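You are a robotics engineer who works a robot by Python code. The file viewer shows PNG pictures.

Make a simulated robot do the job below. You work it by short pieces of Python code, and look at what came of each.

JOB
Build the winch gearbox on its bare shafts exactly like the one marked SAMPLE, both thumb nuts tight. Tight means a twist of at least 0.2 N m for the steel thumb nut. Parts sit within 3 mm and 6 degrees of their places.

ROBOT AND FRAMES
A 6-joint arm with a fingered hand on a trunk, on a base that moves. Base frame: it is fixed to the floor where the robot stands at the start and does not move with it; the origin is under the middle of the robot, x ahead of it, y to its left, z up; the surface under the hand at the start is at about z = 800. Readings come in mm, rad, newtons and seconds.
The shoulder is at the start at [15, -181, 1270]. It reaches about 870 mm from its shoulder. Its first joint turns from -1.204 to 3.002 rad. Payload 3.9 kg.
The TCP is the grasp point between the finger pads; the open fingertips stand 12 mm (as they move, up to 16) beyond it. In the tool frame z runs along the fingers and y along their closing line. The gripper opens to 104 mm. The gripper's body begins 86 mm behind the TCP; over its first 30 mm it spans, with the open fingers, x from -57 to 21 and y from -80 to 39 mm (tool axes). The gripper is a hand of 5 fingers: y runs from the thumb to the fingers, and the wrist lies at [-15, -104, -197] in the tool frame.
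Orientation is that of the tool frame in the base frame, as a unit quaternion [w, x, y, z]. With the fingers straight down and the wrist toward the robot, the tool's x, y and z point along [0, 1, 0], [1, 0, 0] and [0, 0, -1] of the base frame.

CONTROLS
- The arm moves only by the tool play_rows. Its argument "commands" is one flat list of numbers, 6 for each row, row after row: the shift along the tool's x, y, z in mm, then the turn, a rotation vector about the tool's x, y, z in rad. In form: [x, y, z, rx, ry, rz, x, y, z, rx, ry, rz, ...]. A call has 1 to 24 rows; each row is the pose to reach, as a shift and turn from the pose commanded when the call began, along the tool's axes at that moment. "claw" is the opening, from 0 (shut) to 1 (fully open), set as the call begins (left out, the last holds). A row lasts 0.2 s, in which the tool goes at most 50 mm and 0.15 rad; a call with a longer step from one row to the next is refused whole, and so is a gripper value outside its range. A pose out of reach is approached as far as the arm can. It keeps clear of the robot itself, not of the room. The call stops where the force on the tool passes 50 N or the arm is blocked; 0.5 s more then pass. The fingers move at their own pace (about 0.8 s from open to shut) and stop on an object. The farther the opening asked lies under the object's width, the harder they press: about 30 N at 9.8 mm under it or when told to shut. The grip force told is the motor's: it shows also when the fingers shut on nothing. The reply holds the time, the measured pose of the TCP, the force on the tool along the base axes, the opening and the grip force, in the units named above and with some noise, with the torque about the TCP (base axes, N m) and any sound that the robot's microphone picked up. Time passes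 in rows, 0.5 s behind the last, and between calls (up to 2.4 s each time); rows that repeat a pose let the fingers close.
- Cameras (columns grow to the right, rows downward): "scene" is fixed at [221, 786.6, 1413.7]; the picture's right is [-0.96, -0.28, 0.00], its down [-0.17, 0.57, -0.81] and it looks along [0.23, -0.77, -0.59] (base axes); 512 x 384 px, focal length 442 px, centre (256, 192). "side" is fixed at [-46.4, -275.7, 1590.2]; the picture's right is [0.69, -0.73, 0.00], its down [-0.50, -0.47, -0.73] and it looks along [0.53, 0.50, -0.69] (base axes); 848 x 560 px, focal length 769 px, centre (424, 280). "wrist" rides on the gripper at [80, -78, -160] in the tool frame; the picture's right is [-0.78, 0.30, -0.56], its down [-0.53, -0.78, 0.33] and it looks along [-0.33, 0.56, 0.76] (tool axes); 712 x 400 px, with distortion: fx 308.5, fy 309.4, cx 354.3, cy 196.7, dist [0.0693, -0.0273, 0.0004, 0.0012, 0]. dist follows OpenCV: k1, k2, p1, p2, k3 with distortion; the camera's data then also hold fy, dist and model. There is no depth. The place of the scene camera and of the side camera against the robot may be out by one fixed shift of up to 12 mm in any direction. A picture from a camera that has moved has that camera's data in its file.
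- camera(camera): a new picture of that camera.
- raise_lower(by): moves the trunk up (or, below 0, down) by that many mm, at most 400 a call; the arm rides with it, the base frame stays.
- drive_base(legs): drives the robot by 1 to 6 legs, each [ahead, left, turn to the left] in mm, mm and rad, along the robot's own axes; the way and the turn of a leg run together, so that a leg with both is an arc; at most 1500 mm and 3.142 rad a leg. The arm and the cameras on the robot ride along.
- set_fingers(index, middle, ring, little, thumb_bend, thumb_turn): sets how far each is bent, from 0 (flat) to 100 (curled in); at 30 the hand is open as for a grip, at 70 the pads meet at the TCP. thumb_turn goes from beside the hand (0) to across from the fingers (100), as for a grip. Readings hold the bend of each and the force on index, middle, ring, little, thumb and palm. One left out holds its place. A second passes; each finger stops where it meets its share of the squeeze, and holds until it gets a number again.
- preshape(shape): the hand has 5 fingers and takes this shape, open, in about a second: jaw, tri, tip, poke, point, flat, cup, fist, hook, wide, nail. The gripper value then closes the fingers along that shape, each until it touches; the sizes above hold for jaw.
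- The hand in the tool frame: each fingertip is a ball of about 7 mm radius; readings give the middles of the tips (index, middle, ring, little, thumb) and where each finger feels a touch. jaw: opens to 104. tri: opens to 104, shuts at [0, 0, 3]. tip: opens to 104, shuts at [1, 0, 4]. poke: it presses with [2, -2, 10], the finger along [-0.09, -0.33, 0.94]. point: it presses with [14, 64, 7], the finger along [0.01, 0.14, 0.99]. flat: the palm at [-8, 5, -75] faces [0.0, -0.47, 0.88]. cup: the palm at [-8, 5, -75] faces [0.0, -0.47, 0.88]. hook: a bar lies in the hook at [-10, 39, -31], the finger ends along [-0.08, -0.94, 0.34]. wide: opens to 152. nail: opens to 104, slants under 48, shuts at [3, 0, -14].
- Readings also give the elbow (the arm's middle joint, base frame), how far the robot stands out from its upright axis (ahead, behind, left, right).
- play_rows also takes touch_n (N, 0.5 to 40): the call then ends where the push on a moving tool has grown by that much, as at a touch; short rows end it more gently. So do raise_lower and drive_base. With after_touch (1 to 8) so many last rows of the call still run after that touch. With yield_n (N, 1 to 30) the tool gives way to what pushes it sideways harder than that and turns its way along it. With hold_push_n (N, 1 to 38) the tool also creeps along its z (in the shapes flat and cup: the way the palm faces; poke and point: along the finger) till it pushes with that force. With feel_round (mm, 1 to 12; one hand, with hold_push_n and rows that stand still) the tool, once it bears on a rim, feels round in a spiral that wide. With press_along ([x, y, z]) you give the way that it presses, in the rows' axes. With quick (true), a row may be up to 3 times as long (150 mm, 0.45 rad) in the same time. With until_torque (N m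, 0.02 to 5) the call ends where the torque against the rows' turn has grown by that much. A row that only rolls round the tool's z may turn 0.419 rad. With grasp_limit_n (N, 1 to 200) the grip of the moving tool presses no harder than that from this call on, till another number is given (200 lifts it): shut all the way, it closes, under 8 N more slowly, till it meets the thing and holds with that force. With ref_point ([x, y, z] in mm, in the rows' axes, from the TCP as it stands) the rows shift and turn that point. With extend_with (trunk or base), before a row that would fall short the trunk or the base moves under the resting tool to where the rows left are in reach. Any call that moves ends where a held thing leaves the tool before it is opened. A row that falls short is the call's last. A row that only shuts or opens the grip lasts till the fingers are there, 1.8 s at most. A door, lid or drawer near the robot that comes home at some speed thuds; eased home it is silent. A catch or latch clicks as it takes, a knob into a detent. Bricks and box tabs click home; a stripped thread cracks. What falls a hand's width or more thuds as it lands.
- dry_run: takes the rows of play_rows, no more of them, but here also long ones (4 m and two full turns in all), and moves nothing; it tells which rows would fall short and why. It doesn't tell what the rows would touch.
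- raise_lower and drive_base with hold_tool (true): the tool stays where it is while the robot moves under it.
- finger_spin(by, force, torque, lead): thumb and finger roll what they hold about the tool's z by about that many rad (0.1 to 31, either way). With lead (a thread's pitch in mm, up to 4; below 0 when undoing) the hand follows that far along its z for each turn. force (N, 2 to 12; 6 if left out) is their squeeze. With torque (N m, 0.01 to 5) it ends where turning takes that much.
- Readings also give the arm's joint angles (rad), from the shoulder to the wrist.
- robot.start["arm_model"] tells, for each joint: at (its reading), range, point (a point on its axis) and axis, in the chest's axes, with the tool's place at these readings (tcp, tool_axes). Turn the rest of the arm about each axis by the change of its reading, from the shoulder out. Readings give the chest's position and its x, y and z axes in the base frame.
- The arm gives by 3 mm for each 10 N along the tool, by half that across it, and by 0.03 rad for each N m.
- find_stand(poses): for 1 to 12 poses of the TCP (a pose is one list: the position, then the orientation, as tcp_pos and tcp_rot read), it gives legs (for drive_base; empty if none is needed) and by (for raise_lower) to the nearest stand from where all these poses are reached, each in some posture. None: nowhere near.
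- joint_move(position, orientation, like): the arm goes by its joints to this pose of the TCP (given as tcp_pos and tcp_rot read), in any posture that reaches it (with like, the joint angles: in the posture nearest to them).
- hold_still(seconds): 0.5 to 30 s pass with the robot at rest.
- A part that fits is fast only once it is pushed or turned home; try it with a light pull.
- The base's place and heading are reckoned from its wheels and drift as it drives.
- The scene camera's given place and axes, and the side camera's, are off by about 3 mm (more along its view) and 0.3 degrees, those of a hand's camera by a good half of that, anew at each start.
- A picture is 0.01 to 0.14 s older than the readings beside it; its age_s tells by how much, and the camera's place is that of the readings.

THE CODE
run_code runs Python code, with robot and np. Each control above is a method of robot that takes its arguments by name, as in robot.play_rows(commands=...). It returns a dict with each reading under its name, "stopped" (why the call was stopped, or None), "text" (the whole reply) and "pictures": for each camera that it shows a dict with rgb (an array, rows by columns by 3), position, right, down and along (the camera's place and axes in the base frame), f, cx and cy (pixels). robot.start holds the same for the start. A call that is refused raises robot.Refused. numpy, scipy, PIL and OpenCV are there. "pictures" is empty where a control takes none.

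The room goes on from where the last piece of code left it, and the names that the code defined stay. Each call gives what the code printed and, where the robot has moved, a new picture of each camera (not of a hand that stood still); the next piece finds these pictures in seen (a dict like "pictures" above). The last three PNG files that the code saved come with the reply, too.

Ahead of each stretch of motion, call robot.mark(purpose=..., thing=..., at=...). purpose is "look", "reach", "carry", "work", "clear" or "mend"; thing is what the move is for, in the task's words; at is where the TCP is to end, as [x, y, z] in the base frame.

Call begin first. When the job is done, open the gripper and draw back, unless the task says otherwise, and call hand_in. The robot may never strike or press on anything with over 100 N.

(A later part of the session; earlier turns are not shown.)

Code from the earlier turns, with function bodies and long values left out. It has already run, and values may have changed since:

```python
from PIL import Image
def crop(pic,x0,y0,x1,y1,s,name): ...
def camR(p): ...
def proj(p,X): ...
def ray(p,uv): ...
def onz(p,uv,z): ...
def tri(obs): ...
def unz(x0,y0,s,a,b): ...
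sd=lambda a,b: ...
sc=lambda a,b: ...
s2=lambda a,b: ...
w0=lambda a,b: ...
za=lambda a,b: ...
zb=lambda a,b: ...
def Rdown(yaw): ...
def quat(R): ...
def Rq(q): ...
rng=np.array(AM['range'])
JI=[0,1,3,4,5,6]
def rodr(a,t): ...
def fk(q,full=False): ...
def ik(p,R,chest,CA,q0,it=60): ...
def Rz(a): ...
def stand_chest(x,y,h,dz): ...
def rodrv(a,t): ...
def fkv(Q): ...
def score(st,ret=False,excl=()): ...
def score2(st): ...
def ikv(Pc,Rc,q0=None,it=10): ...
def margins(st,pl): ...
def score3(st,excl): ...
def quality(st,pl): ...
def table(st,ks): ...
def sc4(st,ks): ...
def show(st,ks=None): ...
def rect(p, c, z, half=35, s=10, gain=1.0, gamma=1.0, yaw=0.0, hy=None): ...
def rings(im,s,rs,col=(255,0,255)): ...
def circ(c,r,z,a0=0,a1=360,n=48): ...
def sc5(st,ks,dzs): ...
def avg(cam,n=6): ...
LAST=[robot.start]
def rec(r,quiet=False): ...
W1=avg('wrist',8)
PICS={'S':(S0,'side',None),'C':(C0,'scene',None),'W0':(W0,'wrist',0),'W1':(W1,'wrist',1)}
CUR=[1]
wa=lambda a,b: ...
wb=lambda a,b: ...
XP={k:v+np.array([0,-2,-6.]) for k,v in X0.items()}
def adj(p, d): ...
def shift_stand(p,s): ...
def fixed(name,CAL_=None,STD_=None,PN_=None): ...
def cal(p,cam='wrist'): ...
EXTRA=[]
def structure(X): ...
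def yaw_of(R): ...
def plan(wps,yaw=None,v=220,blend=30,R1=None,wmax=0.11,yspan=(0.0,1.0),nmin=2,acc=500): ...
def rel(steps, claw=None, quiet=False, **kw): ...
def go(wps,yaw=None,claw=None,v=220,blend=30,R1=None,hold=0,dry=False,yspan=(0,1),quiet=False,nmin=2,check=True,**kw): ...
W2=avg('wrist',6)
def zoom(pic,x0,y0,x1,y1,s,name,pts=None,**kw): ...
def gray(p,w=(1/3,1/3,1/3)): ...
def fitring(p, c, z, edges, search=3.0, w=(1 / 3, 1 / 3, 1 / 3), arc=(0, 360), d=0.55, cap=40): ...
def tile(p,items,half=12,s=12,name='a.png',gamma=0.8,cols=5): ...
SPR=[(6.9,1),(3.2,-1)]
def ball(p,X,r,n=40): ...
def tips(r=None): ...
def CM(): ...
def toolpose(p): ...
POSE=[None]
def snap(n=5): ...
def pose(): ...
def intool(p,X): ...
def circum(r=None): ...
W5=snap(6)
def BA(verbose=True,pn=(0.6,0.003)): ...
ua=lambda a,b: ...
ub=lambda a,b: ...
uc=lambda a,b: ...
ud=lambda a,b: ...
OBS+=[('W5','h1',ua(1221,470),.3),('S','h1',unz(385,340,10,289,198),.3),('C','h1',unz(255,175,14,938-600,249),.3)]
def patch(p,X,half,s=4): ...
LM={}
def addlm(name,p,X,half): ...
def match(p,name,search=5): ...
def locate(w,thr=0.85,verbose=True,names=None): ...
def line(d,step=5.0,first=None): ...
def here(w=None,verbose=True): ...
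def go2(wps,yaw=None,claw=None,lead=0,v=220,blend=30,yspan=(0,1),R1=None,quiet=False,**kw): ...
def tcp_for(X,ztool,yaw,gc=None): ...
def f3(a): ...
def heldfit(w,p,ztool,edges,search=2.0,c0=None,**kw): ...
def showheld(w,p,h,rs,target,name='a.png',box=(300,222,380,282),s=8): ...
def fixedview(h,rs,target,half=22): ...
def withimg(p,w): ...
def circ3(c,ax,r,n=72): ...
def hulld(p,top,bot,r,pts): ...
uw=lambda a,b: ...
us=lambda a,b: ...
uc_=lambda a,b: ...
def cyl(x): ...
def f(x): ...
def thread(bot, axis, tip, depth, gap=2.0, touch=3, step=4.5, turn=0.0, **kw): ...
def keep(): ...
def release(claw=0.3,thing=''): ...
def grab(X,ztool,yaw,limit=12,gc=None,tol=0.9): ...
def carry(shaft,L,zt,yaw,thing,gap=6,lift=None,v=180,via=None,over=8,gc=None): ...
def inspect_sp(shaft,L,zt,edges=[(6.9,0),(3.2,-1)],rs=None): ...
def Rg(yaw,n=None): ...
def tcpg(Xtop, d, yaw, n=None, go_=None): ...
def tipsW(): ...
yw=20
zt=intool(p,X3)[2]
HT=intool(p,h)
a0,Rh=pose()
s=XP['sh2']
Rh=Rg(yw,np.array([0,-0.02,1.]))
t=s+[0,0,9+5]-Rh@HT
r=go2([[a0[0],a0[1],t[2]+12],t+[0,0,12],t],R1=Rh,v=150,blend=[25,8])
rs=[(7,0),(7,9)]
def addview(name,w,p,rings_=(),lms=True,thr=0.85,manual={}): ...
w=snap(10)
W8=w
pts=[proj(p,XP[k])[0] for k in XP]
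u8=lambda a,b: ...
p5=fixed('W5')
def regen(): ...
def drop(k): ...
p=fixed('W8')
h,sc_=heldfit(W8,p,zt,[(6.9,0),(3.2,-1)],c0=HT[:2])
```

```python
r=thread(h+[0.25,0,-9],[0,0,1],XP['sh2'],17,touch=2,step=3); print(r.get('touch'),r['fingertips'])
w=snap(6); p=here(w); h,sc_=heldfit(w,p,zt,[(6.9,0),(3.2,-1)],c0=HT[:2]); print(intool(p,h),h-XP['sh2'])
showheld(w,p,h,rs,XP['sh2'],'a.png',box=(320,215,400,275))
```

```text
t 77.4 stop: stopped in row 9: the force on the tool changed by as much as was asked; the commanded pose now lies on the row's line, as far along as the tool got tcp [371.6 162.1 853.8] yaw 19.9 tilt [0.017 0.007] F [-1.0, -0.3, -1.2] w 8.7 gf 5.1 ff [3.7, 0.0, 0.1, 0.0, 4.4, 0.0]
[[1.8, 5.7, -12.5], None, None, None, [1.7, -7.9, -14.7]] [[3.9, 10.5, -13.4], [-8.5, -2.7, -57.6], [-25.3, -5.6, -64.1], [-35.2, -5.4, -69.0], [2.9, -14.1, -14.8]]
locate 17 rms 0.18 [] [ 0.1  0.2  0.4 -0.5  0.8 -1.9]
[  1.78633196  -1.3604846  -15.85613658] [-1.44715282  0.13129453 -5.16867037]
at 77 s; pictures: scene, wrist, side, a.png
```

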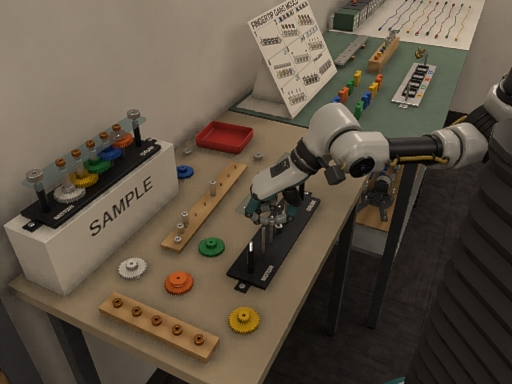

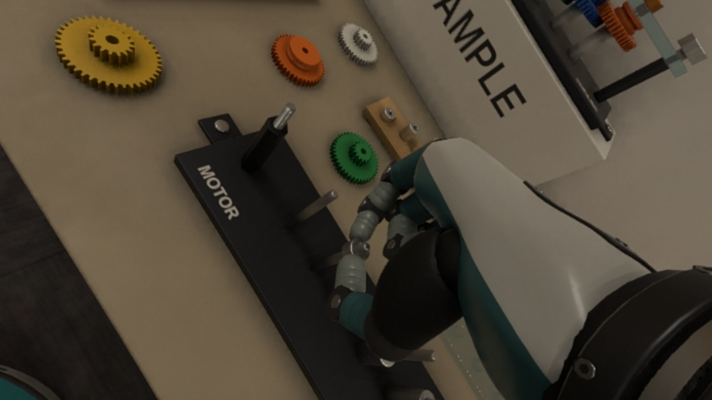

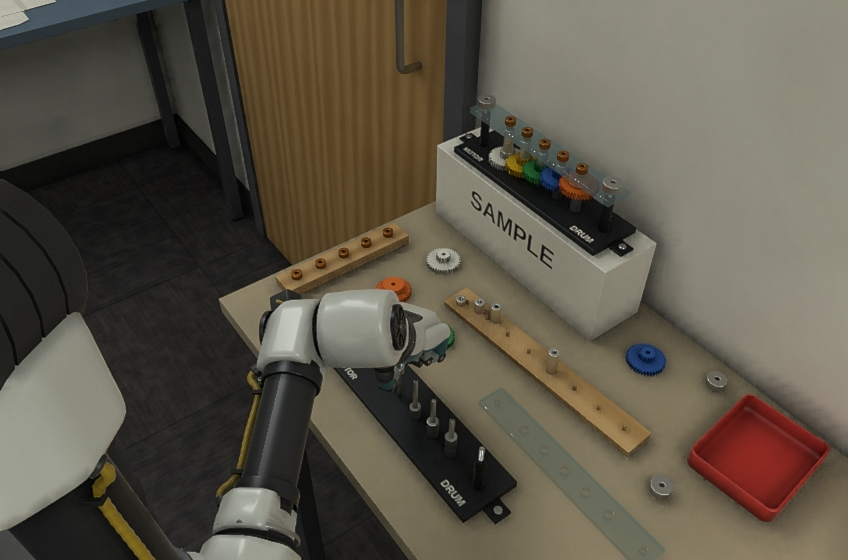

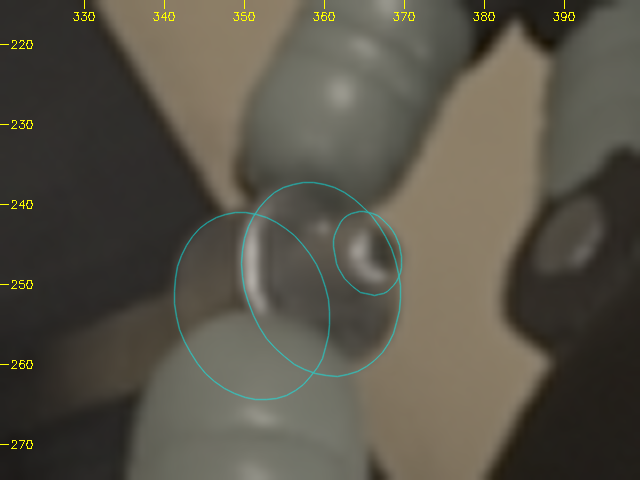

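```python
release(claw=0.25,thing='9 mm spacer')
p0=pose()[0]
r=go2([[p0[0],p0[1],900],[410,200,925]],yaw=10,blend=15,v=150)
def onx(w,uv,xt):
    a,R=toolpose(w); o=(w['position']-a)@R; d=ray(w,uv)@R; return o+d*(xt-o[0])/d[0]
print('closed PIP',onx(W5,(367.5,188.3),19),'DIP',onx(W5,(342.5,215.3),17)); print('open36 PIP',onx(W2,(375,171),19),'DIP',onx(W2,(352,194),17)); print('open PIP',onx(W1,(382,166),19))
print('tri',np.round(intool(fixed('W5'),tri([(fixed('W5'),(367.5,188.3)),(fixed('C'),(262.8,180.5))])[0]),1))
zt0=799.7
for n,uv in [('S',(437,212)),('S',(590,339)),('C',(66,296)),('C',(178,193)),('W2',(224,108))]: print(n,np.round(onz(fixed(n),uv,zt0),1))
def chest_at(dz):
    f_=dz/65; ch=np.array([-144.9,198.4,1269.3])*(1-f_)+np.array([-148.5,193.5,1332.5])*f_
    A0=np.array([[0.8416,0.5396,-0.0211],[-0.5397,0.8419,0.0022],[0.019,0.0096,0.9998]]); A1=np.array([[0.8419,0.5397,-0.002],[-0.5397,0.8419,0.003],[0.0034,-0.0015,1.0]])
    u,_,vt=np.linalg.svd(A0*(1-f_)+A1*f_); return ch,u@vt
def qual(dz,pts,yaws_,n=None):
    ch,CA=chest_at(dz); print('dz',dz,yaws_)
    for k,(x,y,zs) in pts.items():
        pl_=[((x,y,z),yy) for yy in yaws_ for z in zs]
        Pc=np.array([CA@(np.array(p_)-ch) for p_,y_ in pl_]); Rc=np.array([CA@Rg(y_,n) for p_,y_ in pl_])
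        Q,e=ikv(Pc,Rc); mg=np.minimum(Q-rng[:,0],rng[:,1]-Q)[:,JI].min(1); P_,R_,pts_,axs=fkv(Q)
        sv=np.linalg.svd(np.concatenate([np.cross(axs,pts_[:,4][:,None]-pts_)/300,axs],2),compute_uv=False)[:,-1]
        s_=np.where(e>2,-0.2-np.minimum(e,100)/300,np.minimum(mg,(sv-0.03)*2.5)).reshape(len(yaws_),-1).min(1)
        print('  %-7s'%k,' '.join('%5.2f'%a for a in s_))
PT_={'white':(602.7,299,(819,880)),'yellow':(367.5,353.7,(819,910)),'green':(481.6,203.7,(819,900)),'blue':(643.5,-27,(819,880)),'orange':(505,308,(819,900)),'sh1':(377,198,(828,912)),'sh2':(371,164,(835,912)),'sh3':(364,129,(845,912)),'sh4':(358,95,(855,912)),'sh5':(351,60,(862,912))}
for dz in (65,30,0): qual(dz,PT_,[-25,-12,0,10,20,35,45])
```

```text
t 80.5 stop: None tcp [410.8 199.4 922.6] yaw 10.3 tilt [ 0.002 -0.001] F [-0.1, -0.4, -0.1] w 26.4 gf 0.1 ff [0.0, 0.1, 0.0, 0.0, 0.0, 0.1]
closed PIP [ 19.          24.03521393 -33.91350048] DIP [17.         15.26807406 -9.61753862]
open36 PIP [ 19.          36.37423265 -35.5605654 ] DIP [ 17.          31.18866533 -11.40548628]
open PIP [ 19.         36.7991448 -41.8610056]
tri [ 17.7  26.4 -31.7]
S [686.6 388.7 799.7]
S [625.5  48.3 799.7]
C [685.  387.5 799.7]
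C [621.4  51.  799.7]
W2 [624.5  44.8 799.7]
dz 65 [-25, -12, 0, 10, 20, 35, 45]
  white   -0.28 -0.25 -0.07  0.08  0.08 -0.22 -0.26
  yellow  -0.05 -0.04 -0.01  0.02  0.07  0.16  0.23
  green    0.44  0.48  0.53  0.58  0.63  0.71  0.76
  blue    -0.21 -0.03 -0.21 -0.24 -0.31 -0.45 -0.53
  orange   0.28  0.31  0.35  0.39  0.43  0.49  0.54
  sh1      0.27  0.32  0.40  0.46  0.45  0.43  0.44
  sh2      0.36  0.43  0.44  0.41  0.39  0.39  0.40
  sh3      0.46  0.43  0.38  0.36  0.35  0.36  0.38
  sh4      0.43  0.37  0.34  0.32  0.33  0.26  0.16
  sh5      0.37  0.33  0.31  0.27 -0.01 -0.26 -0.28
dz 30 [-25, -12, 0, 10, 20, 35, 45]
  white   -0.04  0.29  0.40  0.45  0.47  0.37  0.17
  yellow  -0.08 -0.07 -0.05 -0.01  0.04  0.14  0.22
  green    0.44  0.49  0.54  0.60  0.66  0.73  0.76
  blue     0.37  0.40  0.35  0.23 -0.22 -0.35 -0.46
  orange   0.27  0.31  0.35  0.39  0.43  0.50  0.55
  sh1      0.26  0.32  0.41  0.38  0.36  0.34  0.35
  sh2      0.36  0.41  0.35  0.32  0.30  0.30  0.31
  sh3      0.40  0.33  0.29  0.26  0.25  0.27  0.21
  sh4      0.33  0.27  0.24  0.23  0.10 -0.27 -0.32
  sh5      0.27  0.22  0.10 -0.28 -0.34 -0.37 -0.39
dz 0 [-25, -12, 0, 10, 20, 35, 45]
  white    0.34  0.44  0.47  0.50  0.54  0.56  0.44
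  yellow  -0.11 -0.10 -0.07 -0.04  0.02  0.13  0.21
  green    0.45  0.50  0.56  0.62  0.65  0.66  0.69
  blue     0.53  0.54  0.50  0.41  0.27 -0.28 -0.38
  orange   0.27  0.30  0.35  0.39  0.44  0.51  0.56
  sh1      0.25  0.32  0.36  0.31  0.29  0.27  0.29
  sh2      0.36  0.34  0.28  0.24  0.22  0.23  0.25
  sh3      0.33  0.26  0.21  0.18  0.18 -0.22 -0.30
  sh4      0.26  0.19  0.15 -0.04 -0.31 -0.38 -0.31
  sh5      0.19  0.13 -0.29 -0.36 -0.41 -0.44 -0.46
at 80 s; pictures: scene, wrist, side
```

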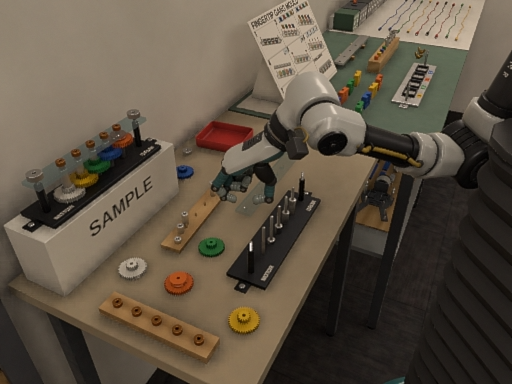

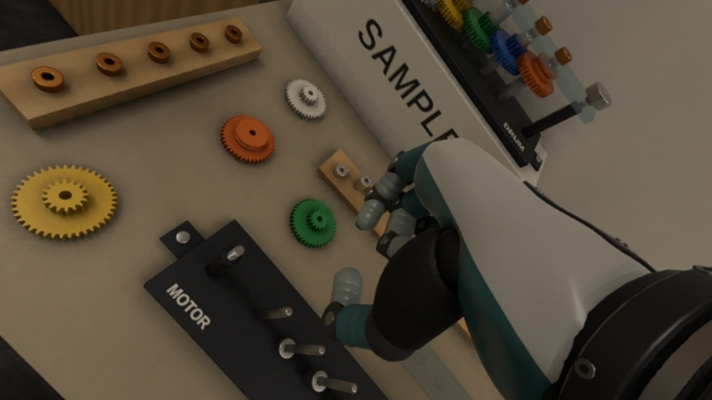

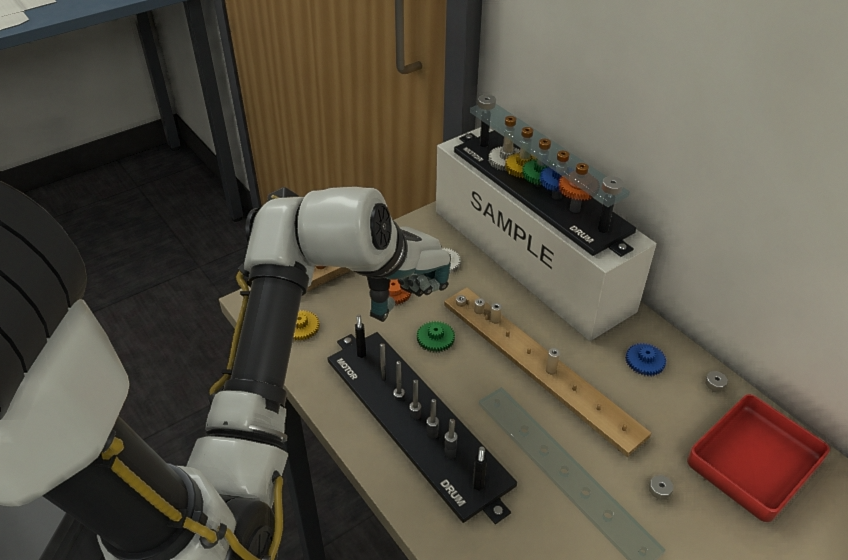

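```python
W9=snap(8); p=here(W9)
addview('W9',W9,p,['yellow','white','orange','green','sp1','b1','b2','b3','b4','b5'])
for n in ('M','OT','R'):
    X_,m=match(p,n,3)
    if m>0.85: OBS.append(('W9','t_'+n,proj(p,X_)[0],0.2))
for n in ('sh1','postM','screwM'):
    X_,m=match(p,n,3); print(n,m)
    if m>0.8: OBS.append(('W9',n,proj(p,X_)[0],0.35))
sol=BA(False); regen()
p9=fixed('W9')
for n in ('b1','b2','b3','b4','b5'): addlm(n,p9,XP[n],8)
for n in ('yellow','white','orange'): addlm(n+'/9',p9,XP[n],10)
print({k:np.round(XP[k],1).tolist() for k in ['sh1','white','yellow','b1','b5','blue']})
# heights of wheel and pinion
for k in ('yellow','green'):
    o=[]
    for pp in (p9,fixed('W8'),fixed('W5') if k=='green' else fixed('W1')):
        o.append(rings(rect(pp,XP[k],XP[k][2]-10,30,7,gamma=.7),7,[26.25]))
    Image.fromarray(np.hstack(o)).save('a.png' if k=='yellow' else 'b.png')
NG=np.array([-0.02,-0.04,1.]); NG/=np.linalg.norm(NG)
t=tcpg(XP['white'],1.2,0,NG)
robot.mark(purpose='reach',thing='white gear',at=f3(t))
r=rec(robot.raise_lower(by=-35,hold_tool=True),True)
r=rec(robot.preshape(shape='tri'),True)
r=go2([[t[0]-12,t[1],885],t+[0,0,22]],R1=Rg(0,NG),claw=0.33,blend=30,v=180)
w=snap(); p=here(w); X,sc_=fitring(p,XP['white'],XP['white'][2],[(3.1,-1)],d=.9); print(X-XP['white'],sc_,intool(p,X),r['fingertips'])
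```

```text
locate 19 rms 0.35 [('postM', np.float64(0.7)), ('yellow/8', np.float64(0.9))] [-0.4 -0.4  0.9 -0.1  0.3  2.6]
[('yellow', [0.3, -0.1], 39), ('white', [0.0, 0.1], 36), ('orange', [0.1, 0.1], 33), ('green', [-0.1, 0.1], 27), ('sp1', [-0.1, -0.2], 36), ('b1', [0.2, -0.1], 38), ('b2', [0.2, -0.2], 33), ('b3', [0.5, -0.1], 26), ('b4', [0.6, -0.2], 22), ('b5', [0.4, -0.4], 17)]
sh1 0.9543226
postM 0.9022034
screwM 0.978784
{'sh1': [377.0, 198.3, 876.2], 'white': [602.5, 299.3, 817.9], 'yellow': [367.4, 353.6, 817.9], 'b1': [419.2, 420.3, 826.2], 'b5': [576.5, 391.3, 826.2], 'blue': [643.0, -26.7, 818.0]}
t 86.3 stop: None tcp [604.8 298.6 843.4] yaw -0.2 tilt [0.037 0.017] F [-1.5, 0.4, -0.3] w 33.3 gf 0.2 ff [0.0, 0.0, 0.0, 0.1, 0.1, 0.0]
locate 2 rms 0.13 [] [-0.3 -0.2  0.   0.7 -1.1  0.3]
[0.1  0.05 0.  ] 38.931907653808594 [-0.15972332 -3.38382956 25.85914944] [[9.4, 23.7, 4.4], [-8.5, 24.5, 4.4], [-24.0, -6.8, -55.0], [-35.7, -7.9, -61.9], [0.2, -25.4, 2.7]]
at 86 s; pictures: scene, wrist, side, a.png, b.png
```

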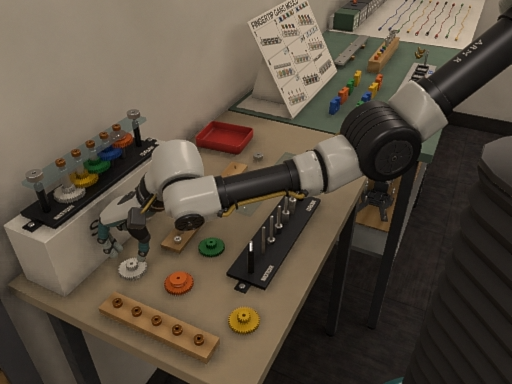

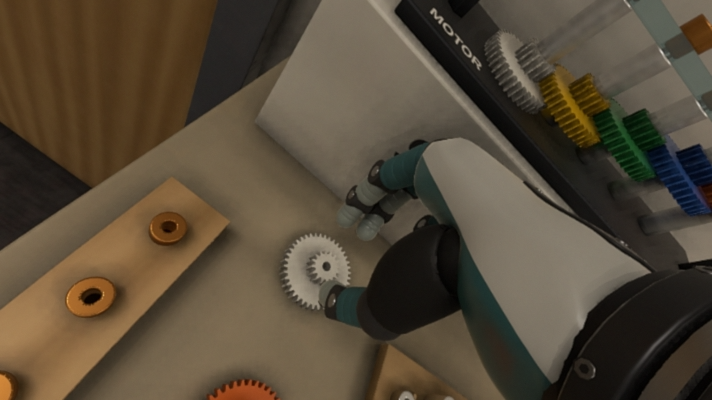

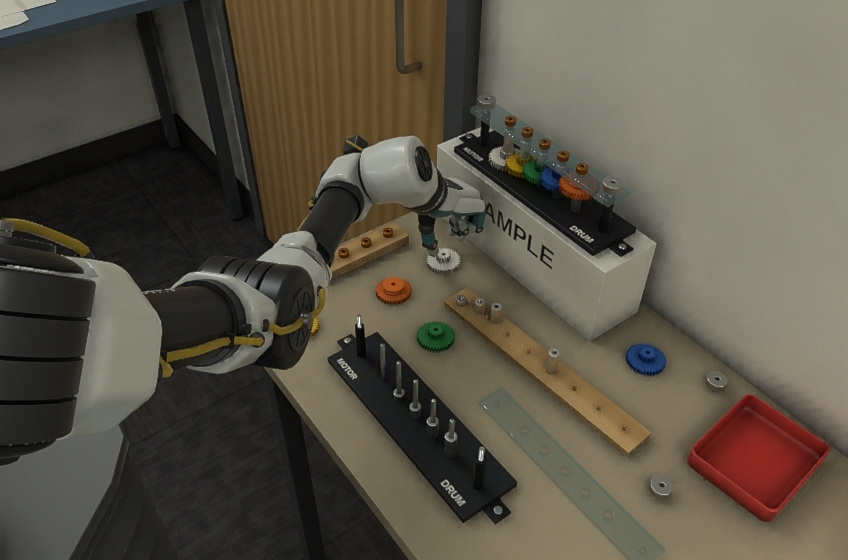

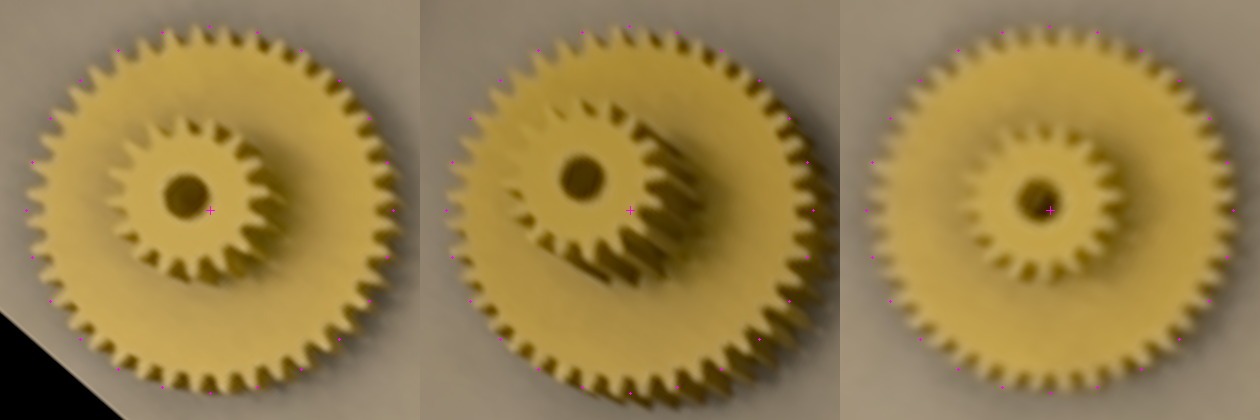

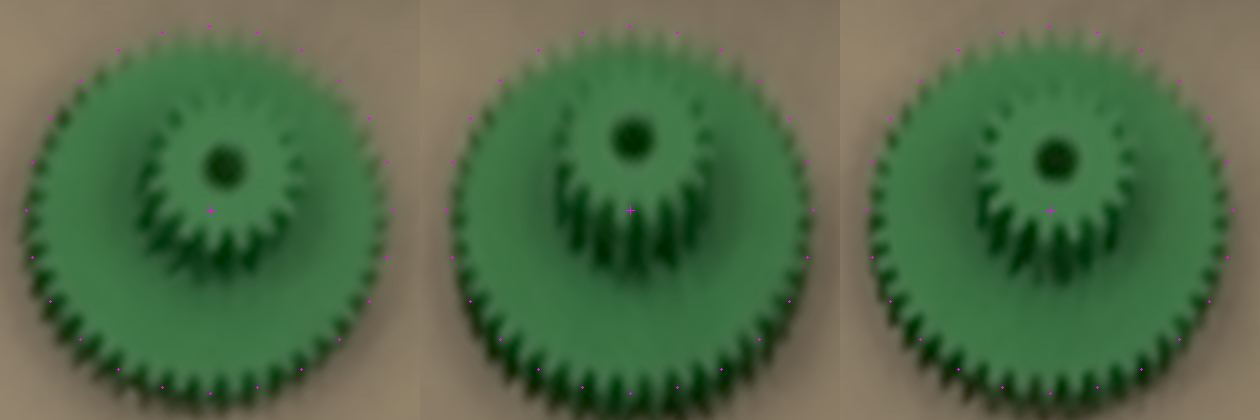

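```python
zoom(w,470,0,712,240,4,'b.png',gamma=.7,step=20)
t=tcpg(X,1.2,0,NG); d=t-pose()[0]
r=rel([d*[.7,.7,.2],d*[1,1,.45],d*[1,1,.7],d*[1,1,.87],d,d-[0,0,1.5],d-[0,0,3]],touch_n=3); print(r.get('touch'))
r=rec(robot.play_rows(commands=[0.]*12,claw=0.0,grasp_limit_n=7,hold_push_n=6)); print(r.get('touch'),r['fingertips'],r.get('mean force'))
w=snap(); p=here(w); X2,sc_=fitring(p,X,X[2],[(3.1,-1)],d=.9); print(X2-X,sc_,intool(p,X2),np.round(tipsW()-X2,1),circum())
zt=intool(p,X2)[2]
rsG=[(3.1,0),(11.25,0),(26.25,10),(26.25,18)]
showheld(w,p,X2,rsG,X2-[0,0,100],'a.png',box=(290,200,400,310),s=6)
```

```text
t 88.5 stop: stopped in row 7: the force on the tool changed by as much as was asked; the commanded pose now lies on the row's line, as far along as the tool got tcp [600.6 297.5 818.5] yaw -0.2 tilt [0.037 0.017] F [0.3, 0.6, 1.0] w 35.2 gf 0.0 ff [0.0, 0.5, 0.0, 0.0, 0.3, 0.0]
[None, [-8.1, 21.8, 12.4], None, None, None]
t 89.8 stop: None tcp [602.5 298.7 820.2] yaw -0.2 tilt [0.047 0.018] F [1.5, -0.1, 7.4] w 18.3 gf 4.1 ff [7.7, 0.0, 0.1, 0.0, 1.0, 0.0]
[[6.4, 9.2, 11.2], None, None, None, [-6.1, -28.4, 11.5]] [[9.2, 7.7, 5.0], [-8.8, 12.1, 3.5], [-24.0, -6.8, -55.0], [-35.7, -7.9, -61.9], [0.4, -25.9, 2.4]] [0.93, -0.16, 6.32]
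few landmarks ['white/8']
[-1.75 -1.15  0.  ] 37.884727478027344 [-0.13554116 -3.6569299   2.7005145 ] [[ 11.5   9.4  -1.6]
 [ 15.8  -8.7  -0.2]
 [-22.2   0.6  -0.7]] (array([-3.88821482, -6.82451517]), np.float64(19.551544899559214))
at 90 s; pictures: scene, wrist, side, b.png, a.png
```

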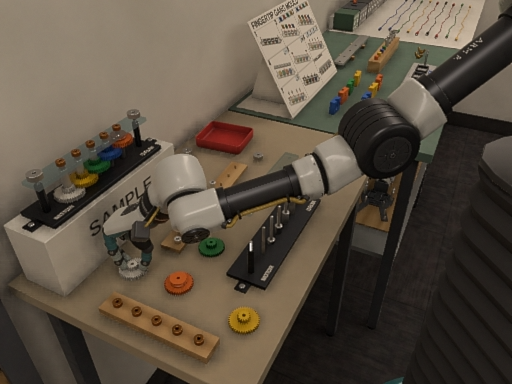

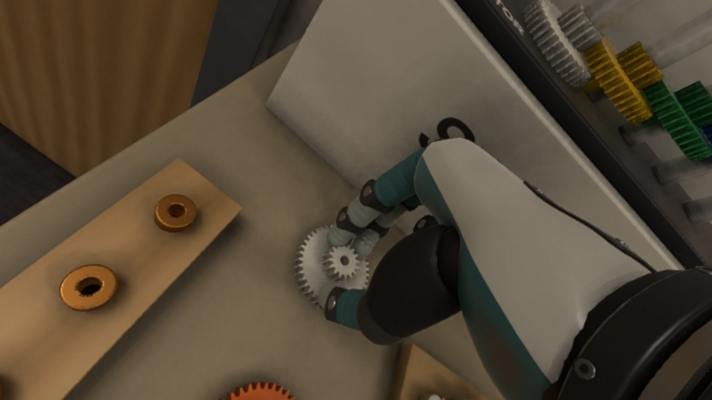

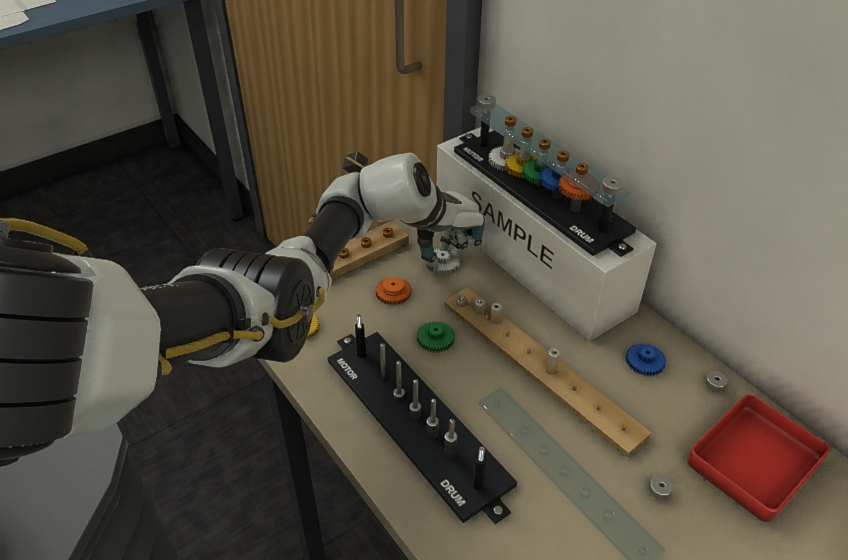

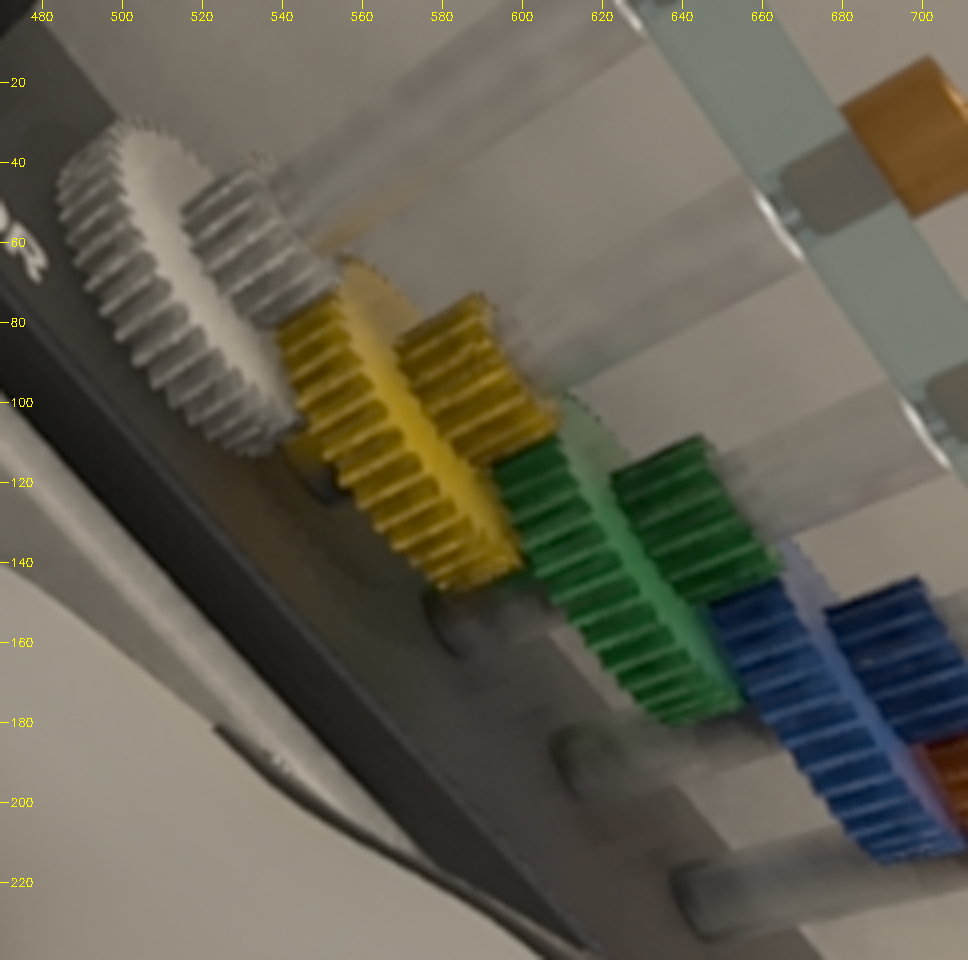

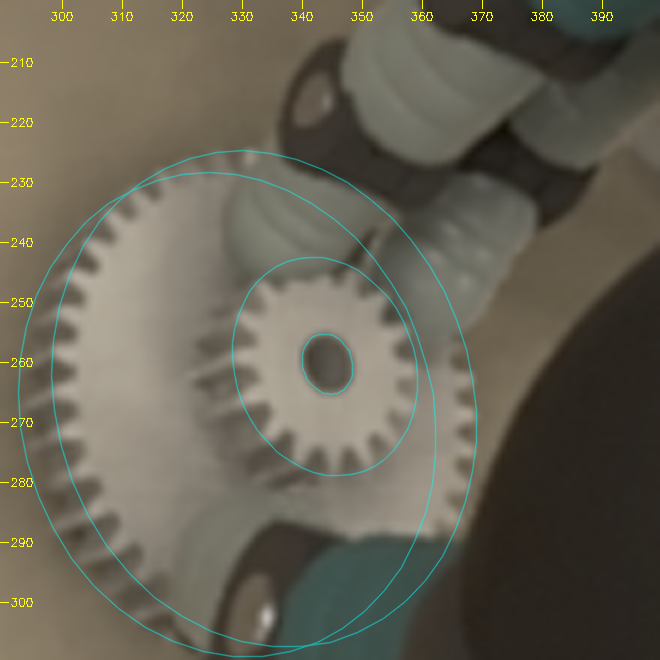

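```python
robot.mark(purpose='mend',thing='white gear',at=f3(tcpg(X2,1.2,0,NG)))
e=tcpg(X2,1.2,0,NG)-pose()[0]; print(e)
r=rel([[0,0,4],[0,0,5],[e[0],e[1],5],[e[0],e[1],5]],claw=0.26); print(r.get('touch'),r['fingertips'])
w=snap(); p=here(w); X2,sc_=fitring(p,X2,X[2],[(3.1,-1)],d=.9); print(intool(p,X2),np.round(tipsW()-X2,1))
d=tcpg(X2,1.2,0,NG)-pose()[0]
r=rel([d*[1,1,.5],d*[1,1,.8],d,d-[0,0,1],d-[0,0,2]],touch_n=2.5); print(r.get('touch'))
r=rec(robot.play_rows(commands=[0.]*6,claw=0.0,grasp_limit_n=7)); print(r.get('touch'),r['fingertips'])
w=snap(); p=here(w); X2,sc_=fitring(p,X2,X[2],[(3.1,-1)],d=.9); print(X2-X,sc_,intool(p,X2),np.round(tipsW()-X2,1),circum())
showheld(w,p,X2,rsG,X2-[0,0,100],'a.png',box=(290,200,400,310),s=6)
```

```text
[-3.45266606  0.06274484 -0.86455928]
t 91.2 stop: None tcp [597.1 298.2 818.8] yaw -0.2 tilt [0.04 0.02] F [-0.6, 0.3, 1.3] w 22.7 gf 0.1 ff [1.4, 0.1, 0.0, 0.1, 0.0, 0.0]
[[5.4, 14.0, 12.3], None, None, None, None] [[9.0, 12.0, 4.9], [-8.5, 16.0, 3.3], [-24.0, -6.8, -55.0], [-35.7, -7.9, -61.9], [0.7, -22.9, 3.2]]
few landmarks []
[-1.52605213  0.04059807  2.56236572] [[ 12.1  10.5  -1.6]
 [ 16.   -7.   -0.2]
 [-22.9   2.3  -1.5]]
t 92.5 stop: None tcp [598.  296.2 820.1] yaw -0.2 tilt [0.041 0.018] F [0.1, 0.6, 2.5] w 22.9 gf 0.0 ff [2.5, 0.0, 0.0, 0.0, 0.2, 0.0]
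[[6.4, 15.0, 12.1], None, None, None, None]
t 93.4 stop: None tcp [598.9 294.9 818.9] yaw -0.2 tilt [0.041 0.018] F [0.0, -0.1, 4.5] w 14.9 gf 3.1 ff [0.2, 5.2, 0.0, 0.1, 2.0, 0.0]
[None, [-10.4, 5.3, 9.5], None, None, [-5.0, -27.0, 10.9]] [[9.8, 8.9, 3.9], [-8.6, 8.6, 3.3], [-24.0, -6.8, -55.0], [-35.7, -7.9, -61.9], [-1.2, -24.6, 3.3]]
few landmarks []
[-6.45 -3.8   0.  ] 36.57820510864258 [-0.77156861 -3.00869985  3.48461667] [[ 11.9  10.5   0.3]
 [ 11.6  -7.9   0.5]
 [-21.6  -0.4  -0.8]] (array([ 0.85219377, -6.71788452]), np.float64(17.99948758329317))
at 93 s; pictures: scene, wrist, side, a.png
```

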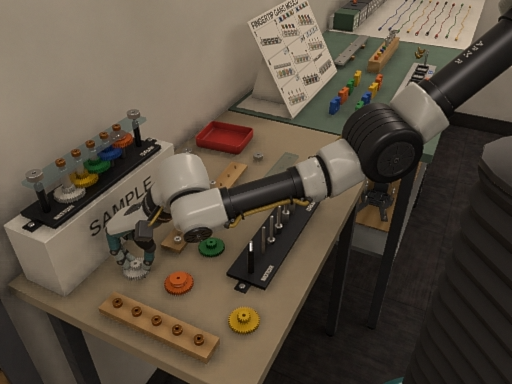

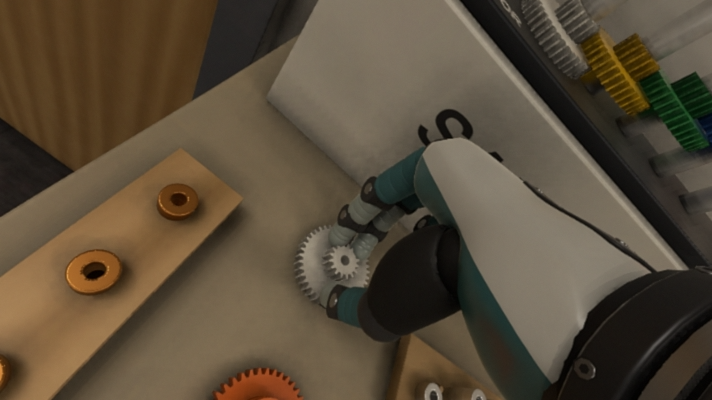

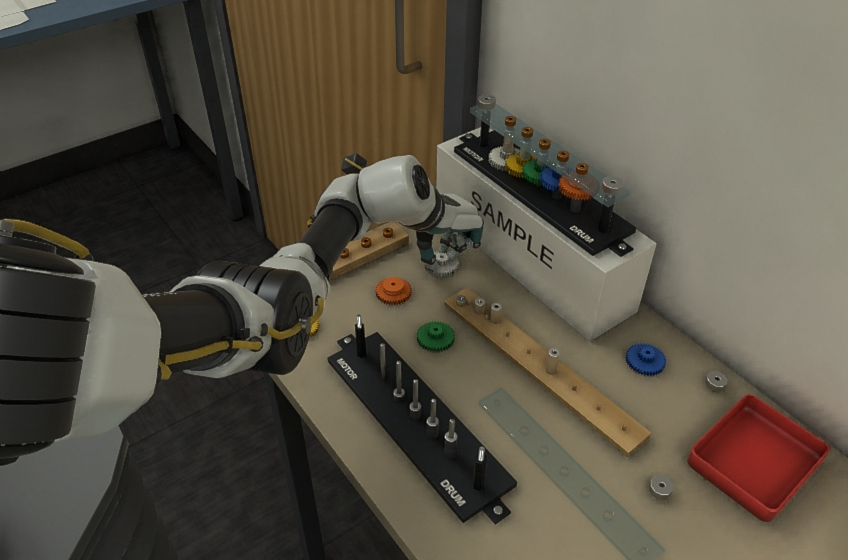

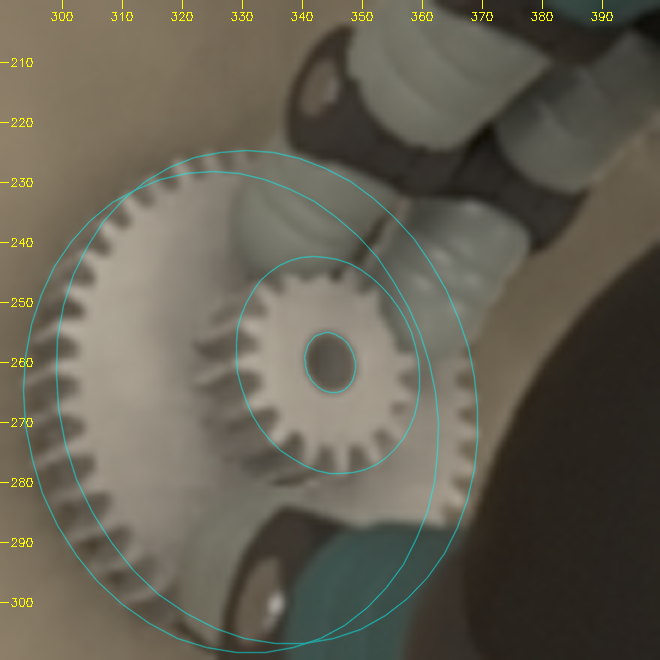

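```python
drop('white')
for n in ('b4','b5'): addlm(n+'/w',fixed('W9'),XP[n],8)
r=rel([[0,0,4],[0,0,8],[0,0,9]],claw=0.31); print(r.get('touch'),r['fingertips'])
w=snap(); p=cal(w); X2,sc_=fitring(p,X2,XP['white'][2],[(3.1,-1)],d=.9,search=4); print(X2,sc_,intool(p,X2),np.round(tipsW()-X2,1),pose()[0])
for n in ('b4','b5'): print(n,fitring(p,XP[n],XP[n][2],[(7.9,0),(3.1,-1)],d=.6)[0]-XP[n])
showheld(w,p,X2,rsG,X2-[0,0,100],'a.png',box=(290,200,400,310),s=6)
```

```text
t 94.4 stop: None tcp [597.9 296.4 826.7] yaw -0.3 tilt [0.037 0.02 ] F [0.6, 0.2, -0.8] w 31.0 gf 0.1 ff [0.0, 0.0, 0.0, 0.1, 0.1, 0.0]
None [[8.6, 23.0, 4.0], [-9.0, 23.4, 4.0], [-24.0, -6.8, -55.0], [-35.7, -7.9, -61.9], [-0.3, -26.4, 3.3]]
[592.91630976 297.99913443 817.94896811] 38.07950973510742 [-0.1597669  -5.49500658  9.36373839] [[ 28.2   7.8   6.3]
 [ 28.6  -9.8   6. ]
 [-21.2  -1.    4.9]] [597.9587593  297.1432593  827.17652495]
b4 [-0.25  0.85  0.  ]
b5 [-0.5  0.9  0. ]
at 94 s; pictures: scene, wrist, side, a.png
```

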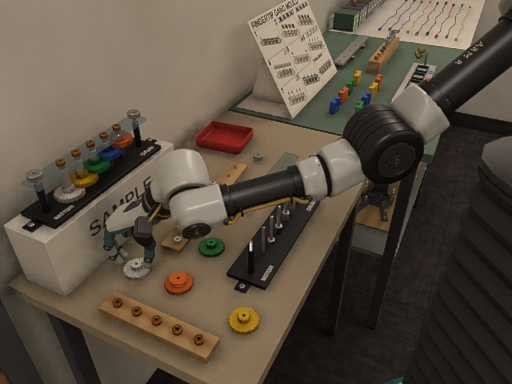

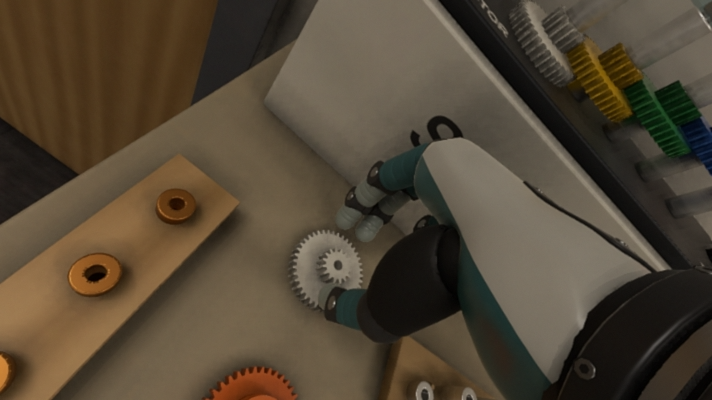

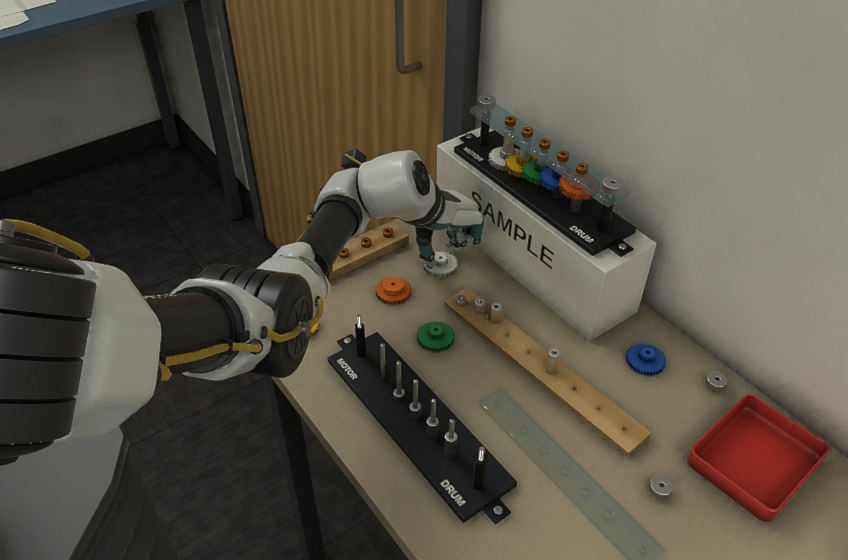

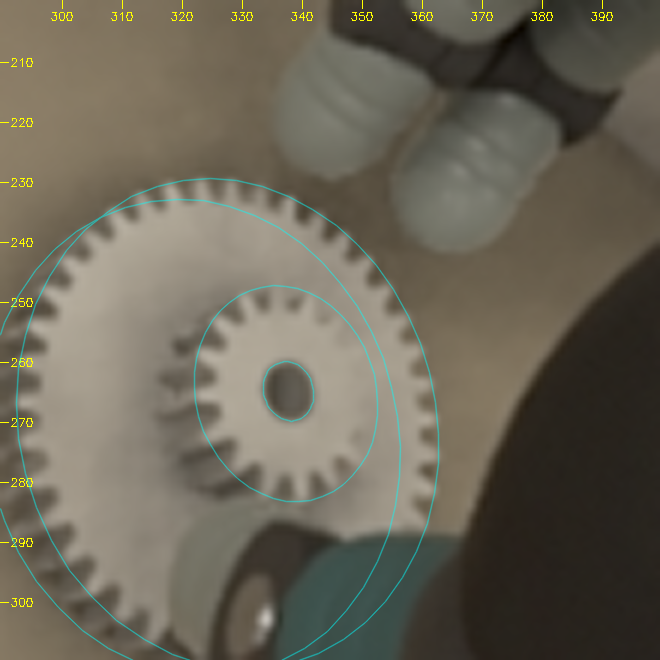

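```python
t=tcpg(X2,0,0,NG); t[2]=821.8; d=t-pose()[0]
r=rel([d*[.7,.7,.1],d*[1,1,.4],d*[1,1,.8],d],claw=0.25); print(r.get('touch'),r['fingertips'])
w=snap(); p=cal(w); X2,sc_=fitring(p,X2,X2[2],[(3.1,-1)],d=.9); print(intool(p,X2),np.round(tipsW()-X2,1),pose()[0])
r=rec(robot.play_rows(commands=[0.]*6,claw=0.0,grasp_limit_n=6)); print(r.get('touch'),r['fingertips'])
w=snap(); p=cal(w); X2,sc_=fitring(p,X2,X2[2],[(3.1,-1)],d=.9); print(X2,sc_,intool(p,X2),np.round(tipsW()-X2,1),circum())
showheld(w,p,X2,rsG,X2-[0,0,100],'a.png',box=(290,200,400,310),s=6)
```

```text
t 95.4 stop: None tcp [593.9 298.4 820.4] yaw -0.3 tilt [0.037 0.02 ] F [0.1, 0.5, 0.5] w 27.2 gf 0.1 ff [0.1, 0.1, 0.1, 0.0, 0.2, 0.0]
None [[8.9, 19.2, 3.7], [-9.1, 20.0, 4.2], [-25.1, -6.4, -56.1], [-35.7, -7.9, -61.9], [-0.4, -21.4, 3.0]]
[-1.76394697 -0.39688713  4.05676111] [[ 19.5   9.8   1. ]
 [ 20.3  -8.2   0.1]
 [-21.1   0.6  -0.1]] [593.73344287 299.16087385 821.70417388]
t 96.8 stop: None tcp [593.9 298.1 820.5] yaw -0.3 tilt [0.037 0.02 ] F [-0.9, 0.8, 0.8] w 11.5 gf 3.9 ff [1.3, 3.1, 0.1, 0.0, 4.0, 0.1]
[[5.0, 5.3, 3.3], [-6.2, 6.0, 4.9], None, None, [-0.5, -9.9, 3.7]] [[8.3, 10.0, 4.2], [-8.3, 10.9, 3.9], [-25.6, -6.8, -56.8], [-36.9, -7.5, -63.6], [-0.1, -16.0, 3.4]]
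[593.31630976 298.09913443 817.94896811] 35.4083366394043 [-1.6777369  -0.64543517  4.18841861] [[ 10.6   9.1   0.2]
 [ 11.4  -7.5   0.3]
 [-15.4   0.8  -0.1]] (array([-0.64608343, -1.46664997]), np.float64(14.543605820560133))
at 97 s; pictures: scene, wrist, side, a.png
```

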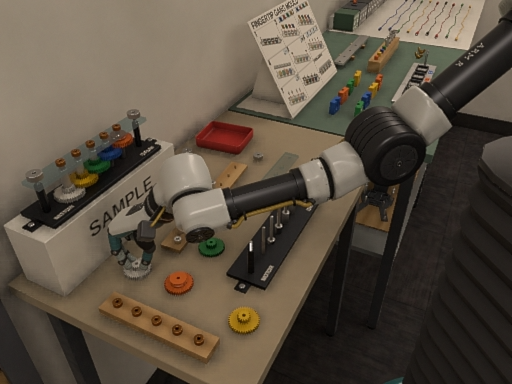

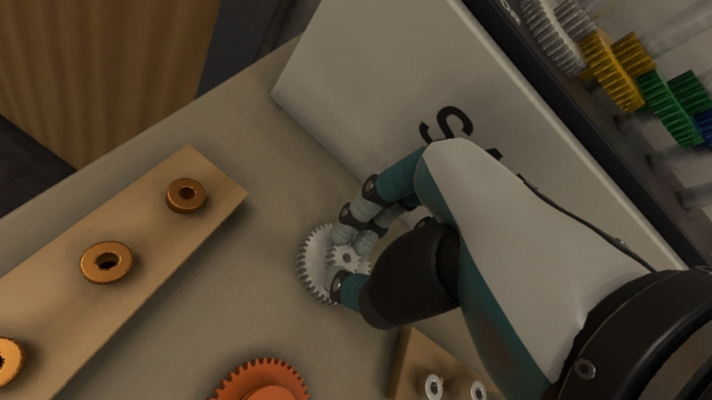

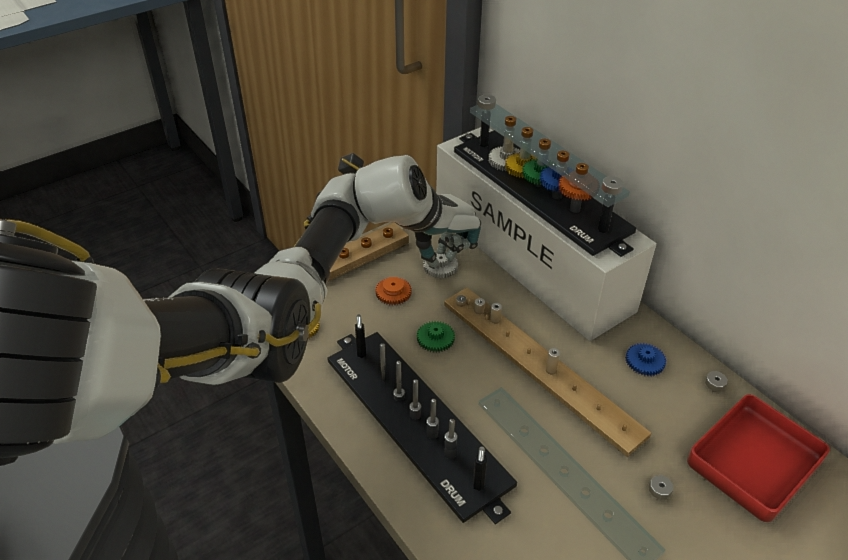

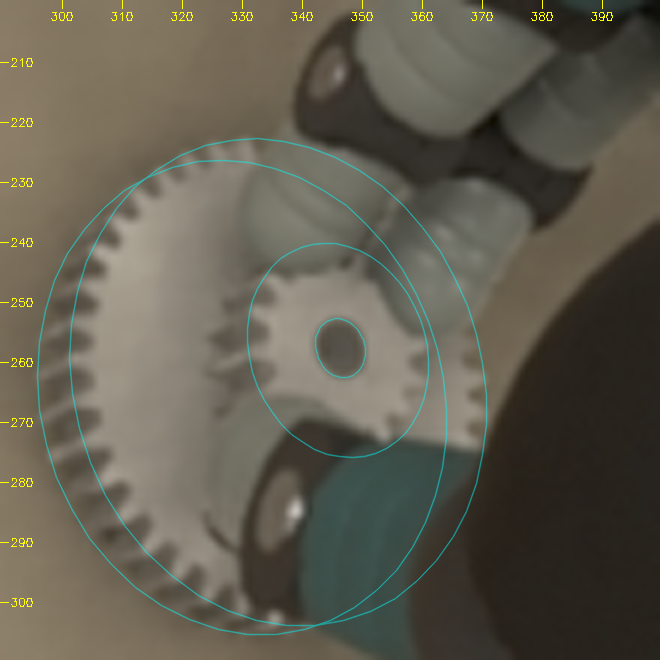

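```python
r=rec(robot.play_rows(commands=[0.]*24,hold_push_n=9)); print(r.get('touch'),r['fingertips'])
w=snap(); p=cal(w); X2,sc_=fitring(p,X2,X2[2],[(3.1,-1)],d=.9); print(intool(p,X2),np.round(tipsW()-X2,1),circum()); HT=intool(p,X2); zt=HT[2]
robot.mark(purpose='carry',thing='white gear',at=f3([XP['sh1'][0],XP['sh1'][1],830]))
r=rel([[0,0,3],[0,0,8],[0,0,13]]); print(r.get('touch'),r['fingertips'])
w=snap(); p=cal(w); h,sc_=heldfit(w,p,zt,[(3.1,-1)],c0=HT[:2],d=.9); print(intool(p,h),circum())
showheld(w,p,h,rsG,X2-[0,0,100],'a.png',box=(290,200,400,310),s=6)
```

```text
t 97.9 stop: None tcp [595.3 297.  819.7] yaw -0.0 tilt [0.041 0.021] F [-0.9, -0.8, 8.3] w 12.1 gf 6.0 ff [2.0, 4.1, 0.0, 0.0, 12.3, 0.0]
[[6.1, 5.1, 2.7], [-7.1, 7.2, 4.0], None, None, [2.4, -13.3, 6.8]] [[8.3, 10.0, 4.2], [-8.6, 11.1, 3.7], [-25.2, -6.5, -64.5], [-35.6, -5.9, -69.9], [0.4, -14.6, 3.0]]
[-2.09757075 -0.40648299  2.99405768] [[ 10.4   9.6  -0.9]
 [ 11.4  -7.3  -0.7]
 [-14.2   1.7  -0.9]] (array([-0.8771305 , -0.62136866]), np.float64(14.036851373757868))
t 99.1 stop: None tcp [592.5 297.4 828.7] yaw -0.2 tilt [0.04 0.02] F [0.3, -0.3, 0.1] w 12.1 gf 6.0 ff [1.8, 3.5, 0.0, 0.0, 5.2, 0.0]
[[6.4, 4.6, 3.2], [-6.9, 6.5, 4.0], None, None, [-0.6, -9.2, 3.1]] [[8.3, 10.0, 4.2], [-8.6, 11.1, 3.7], [-25.0, -5.3, -64.8], [-36.3, -5.8, -70.4], [0.4, -14.6, 3.0]]
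[-1.74876549 -0.75760704  2.98721731] (array([-0.8771305 , -0.62136866]), np.float64(14.036851373757868))
at 99 s; pictures: scene, wrist, side, a.png
```

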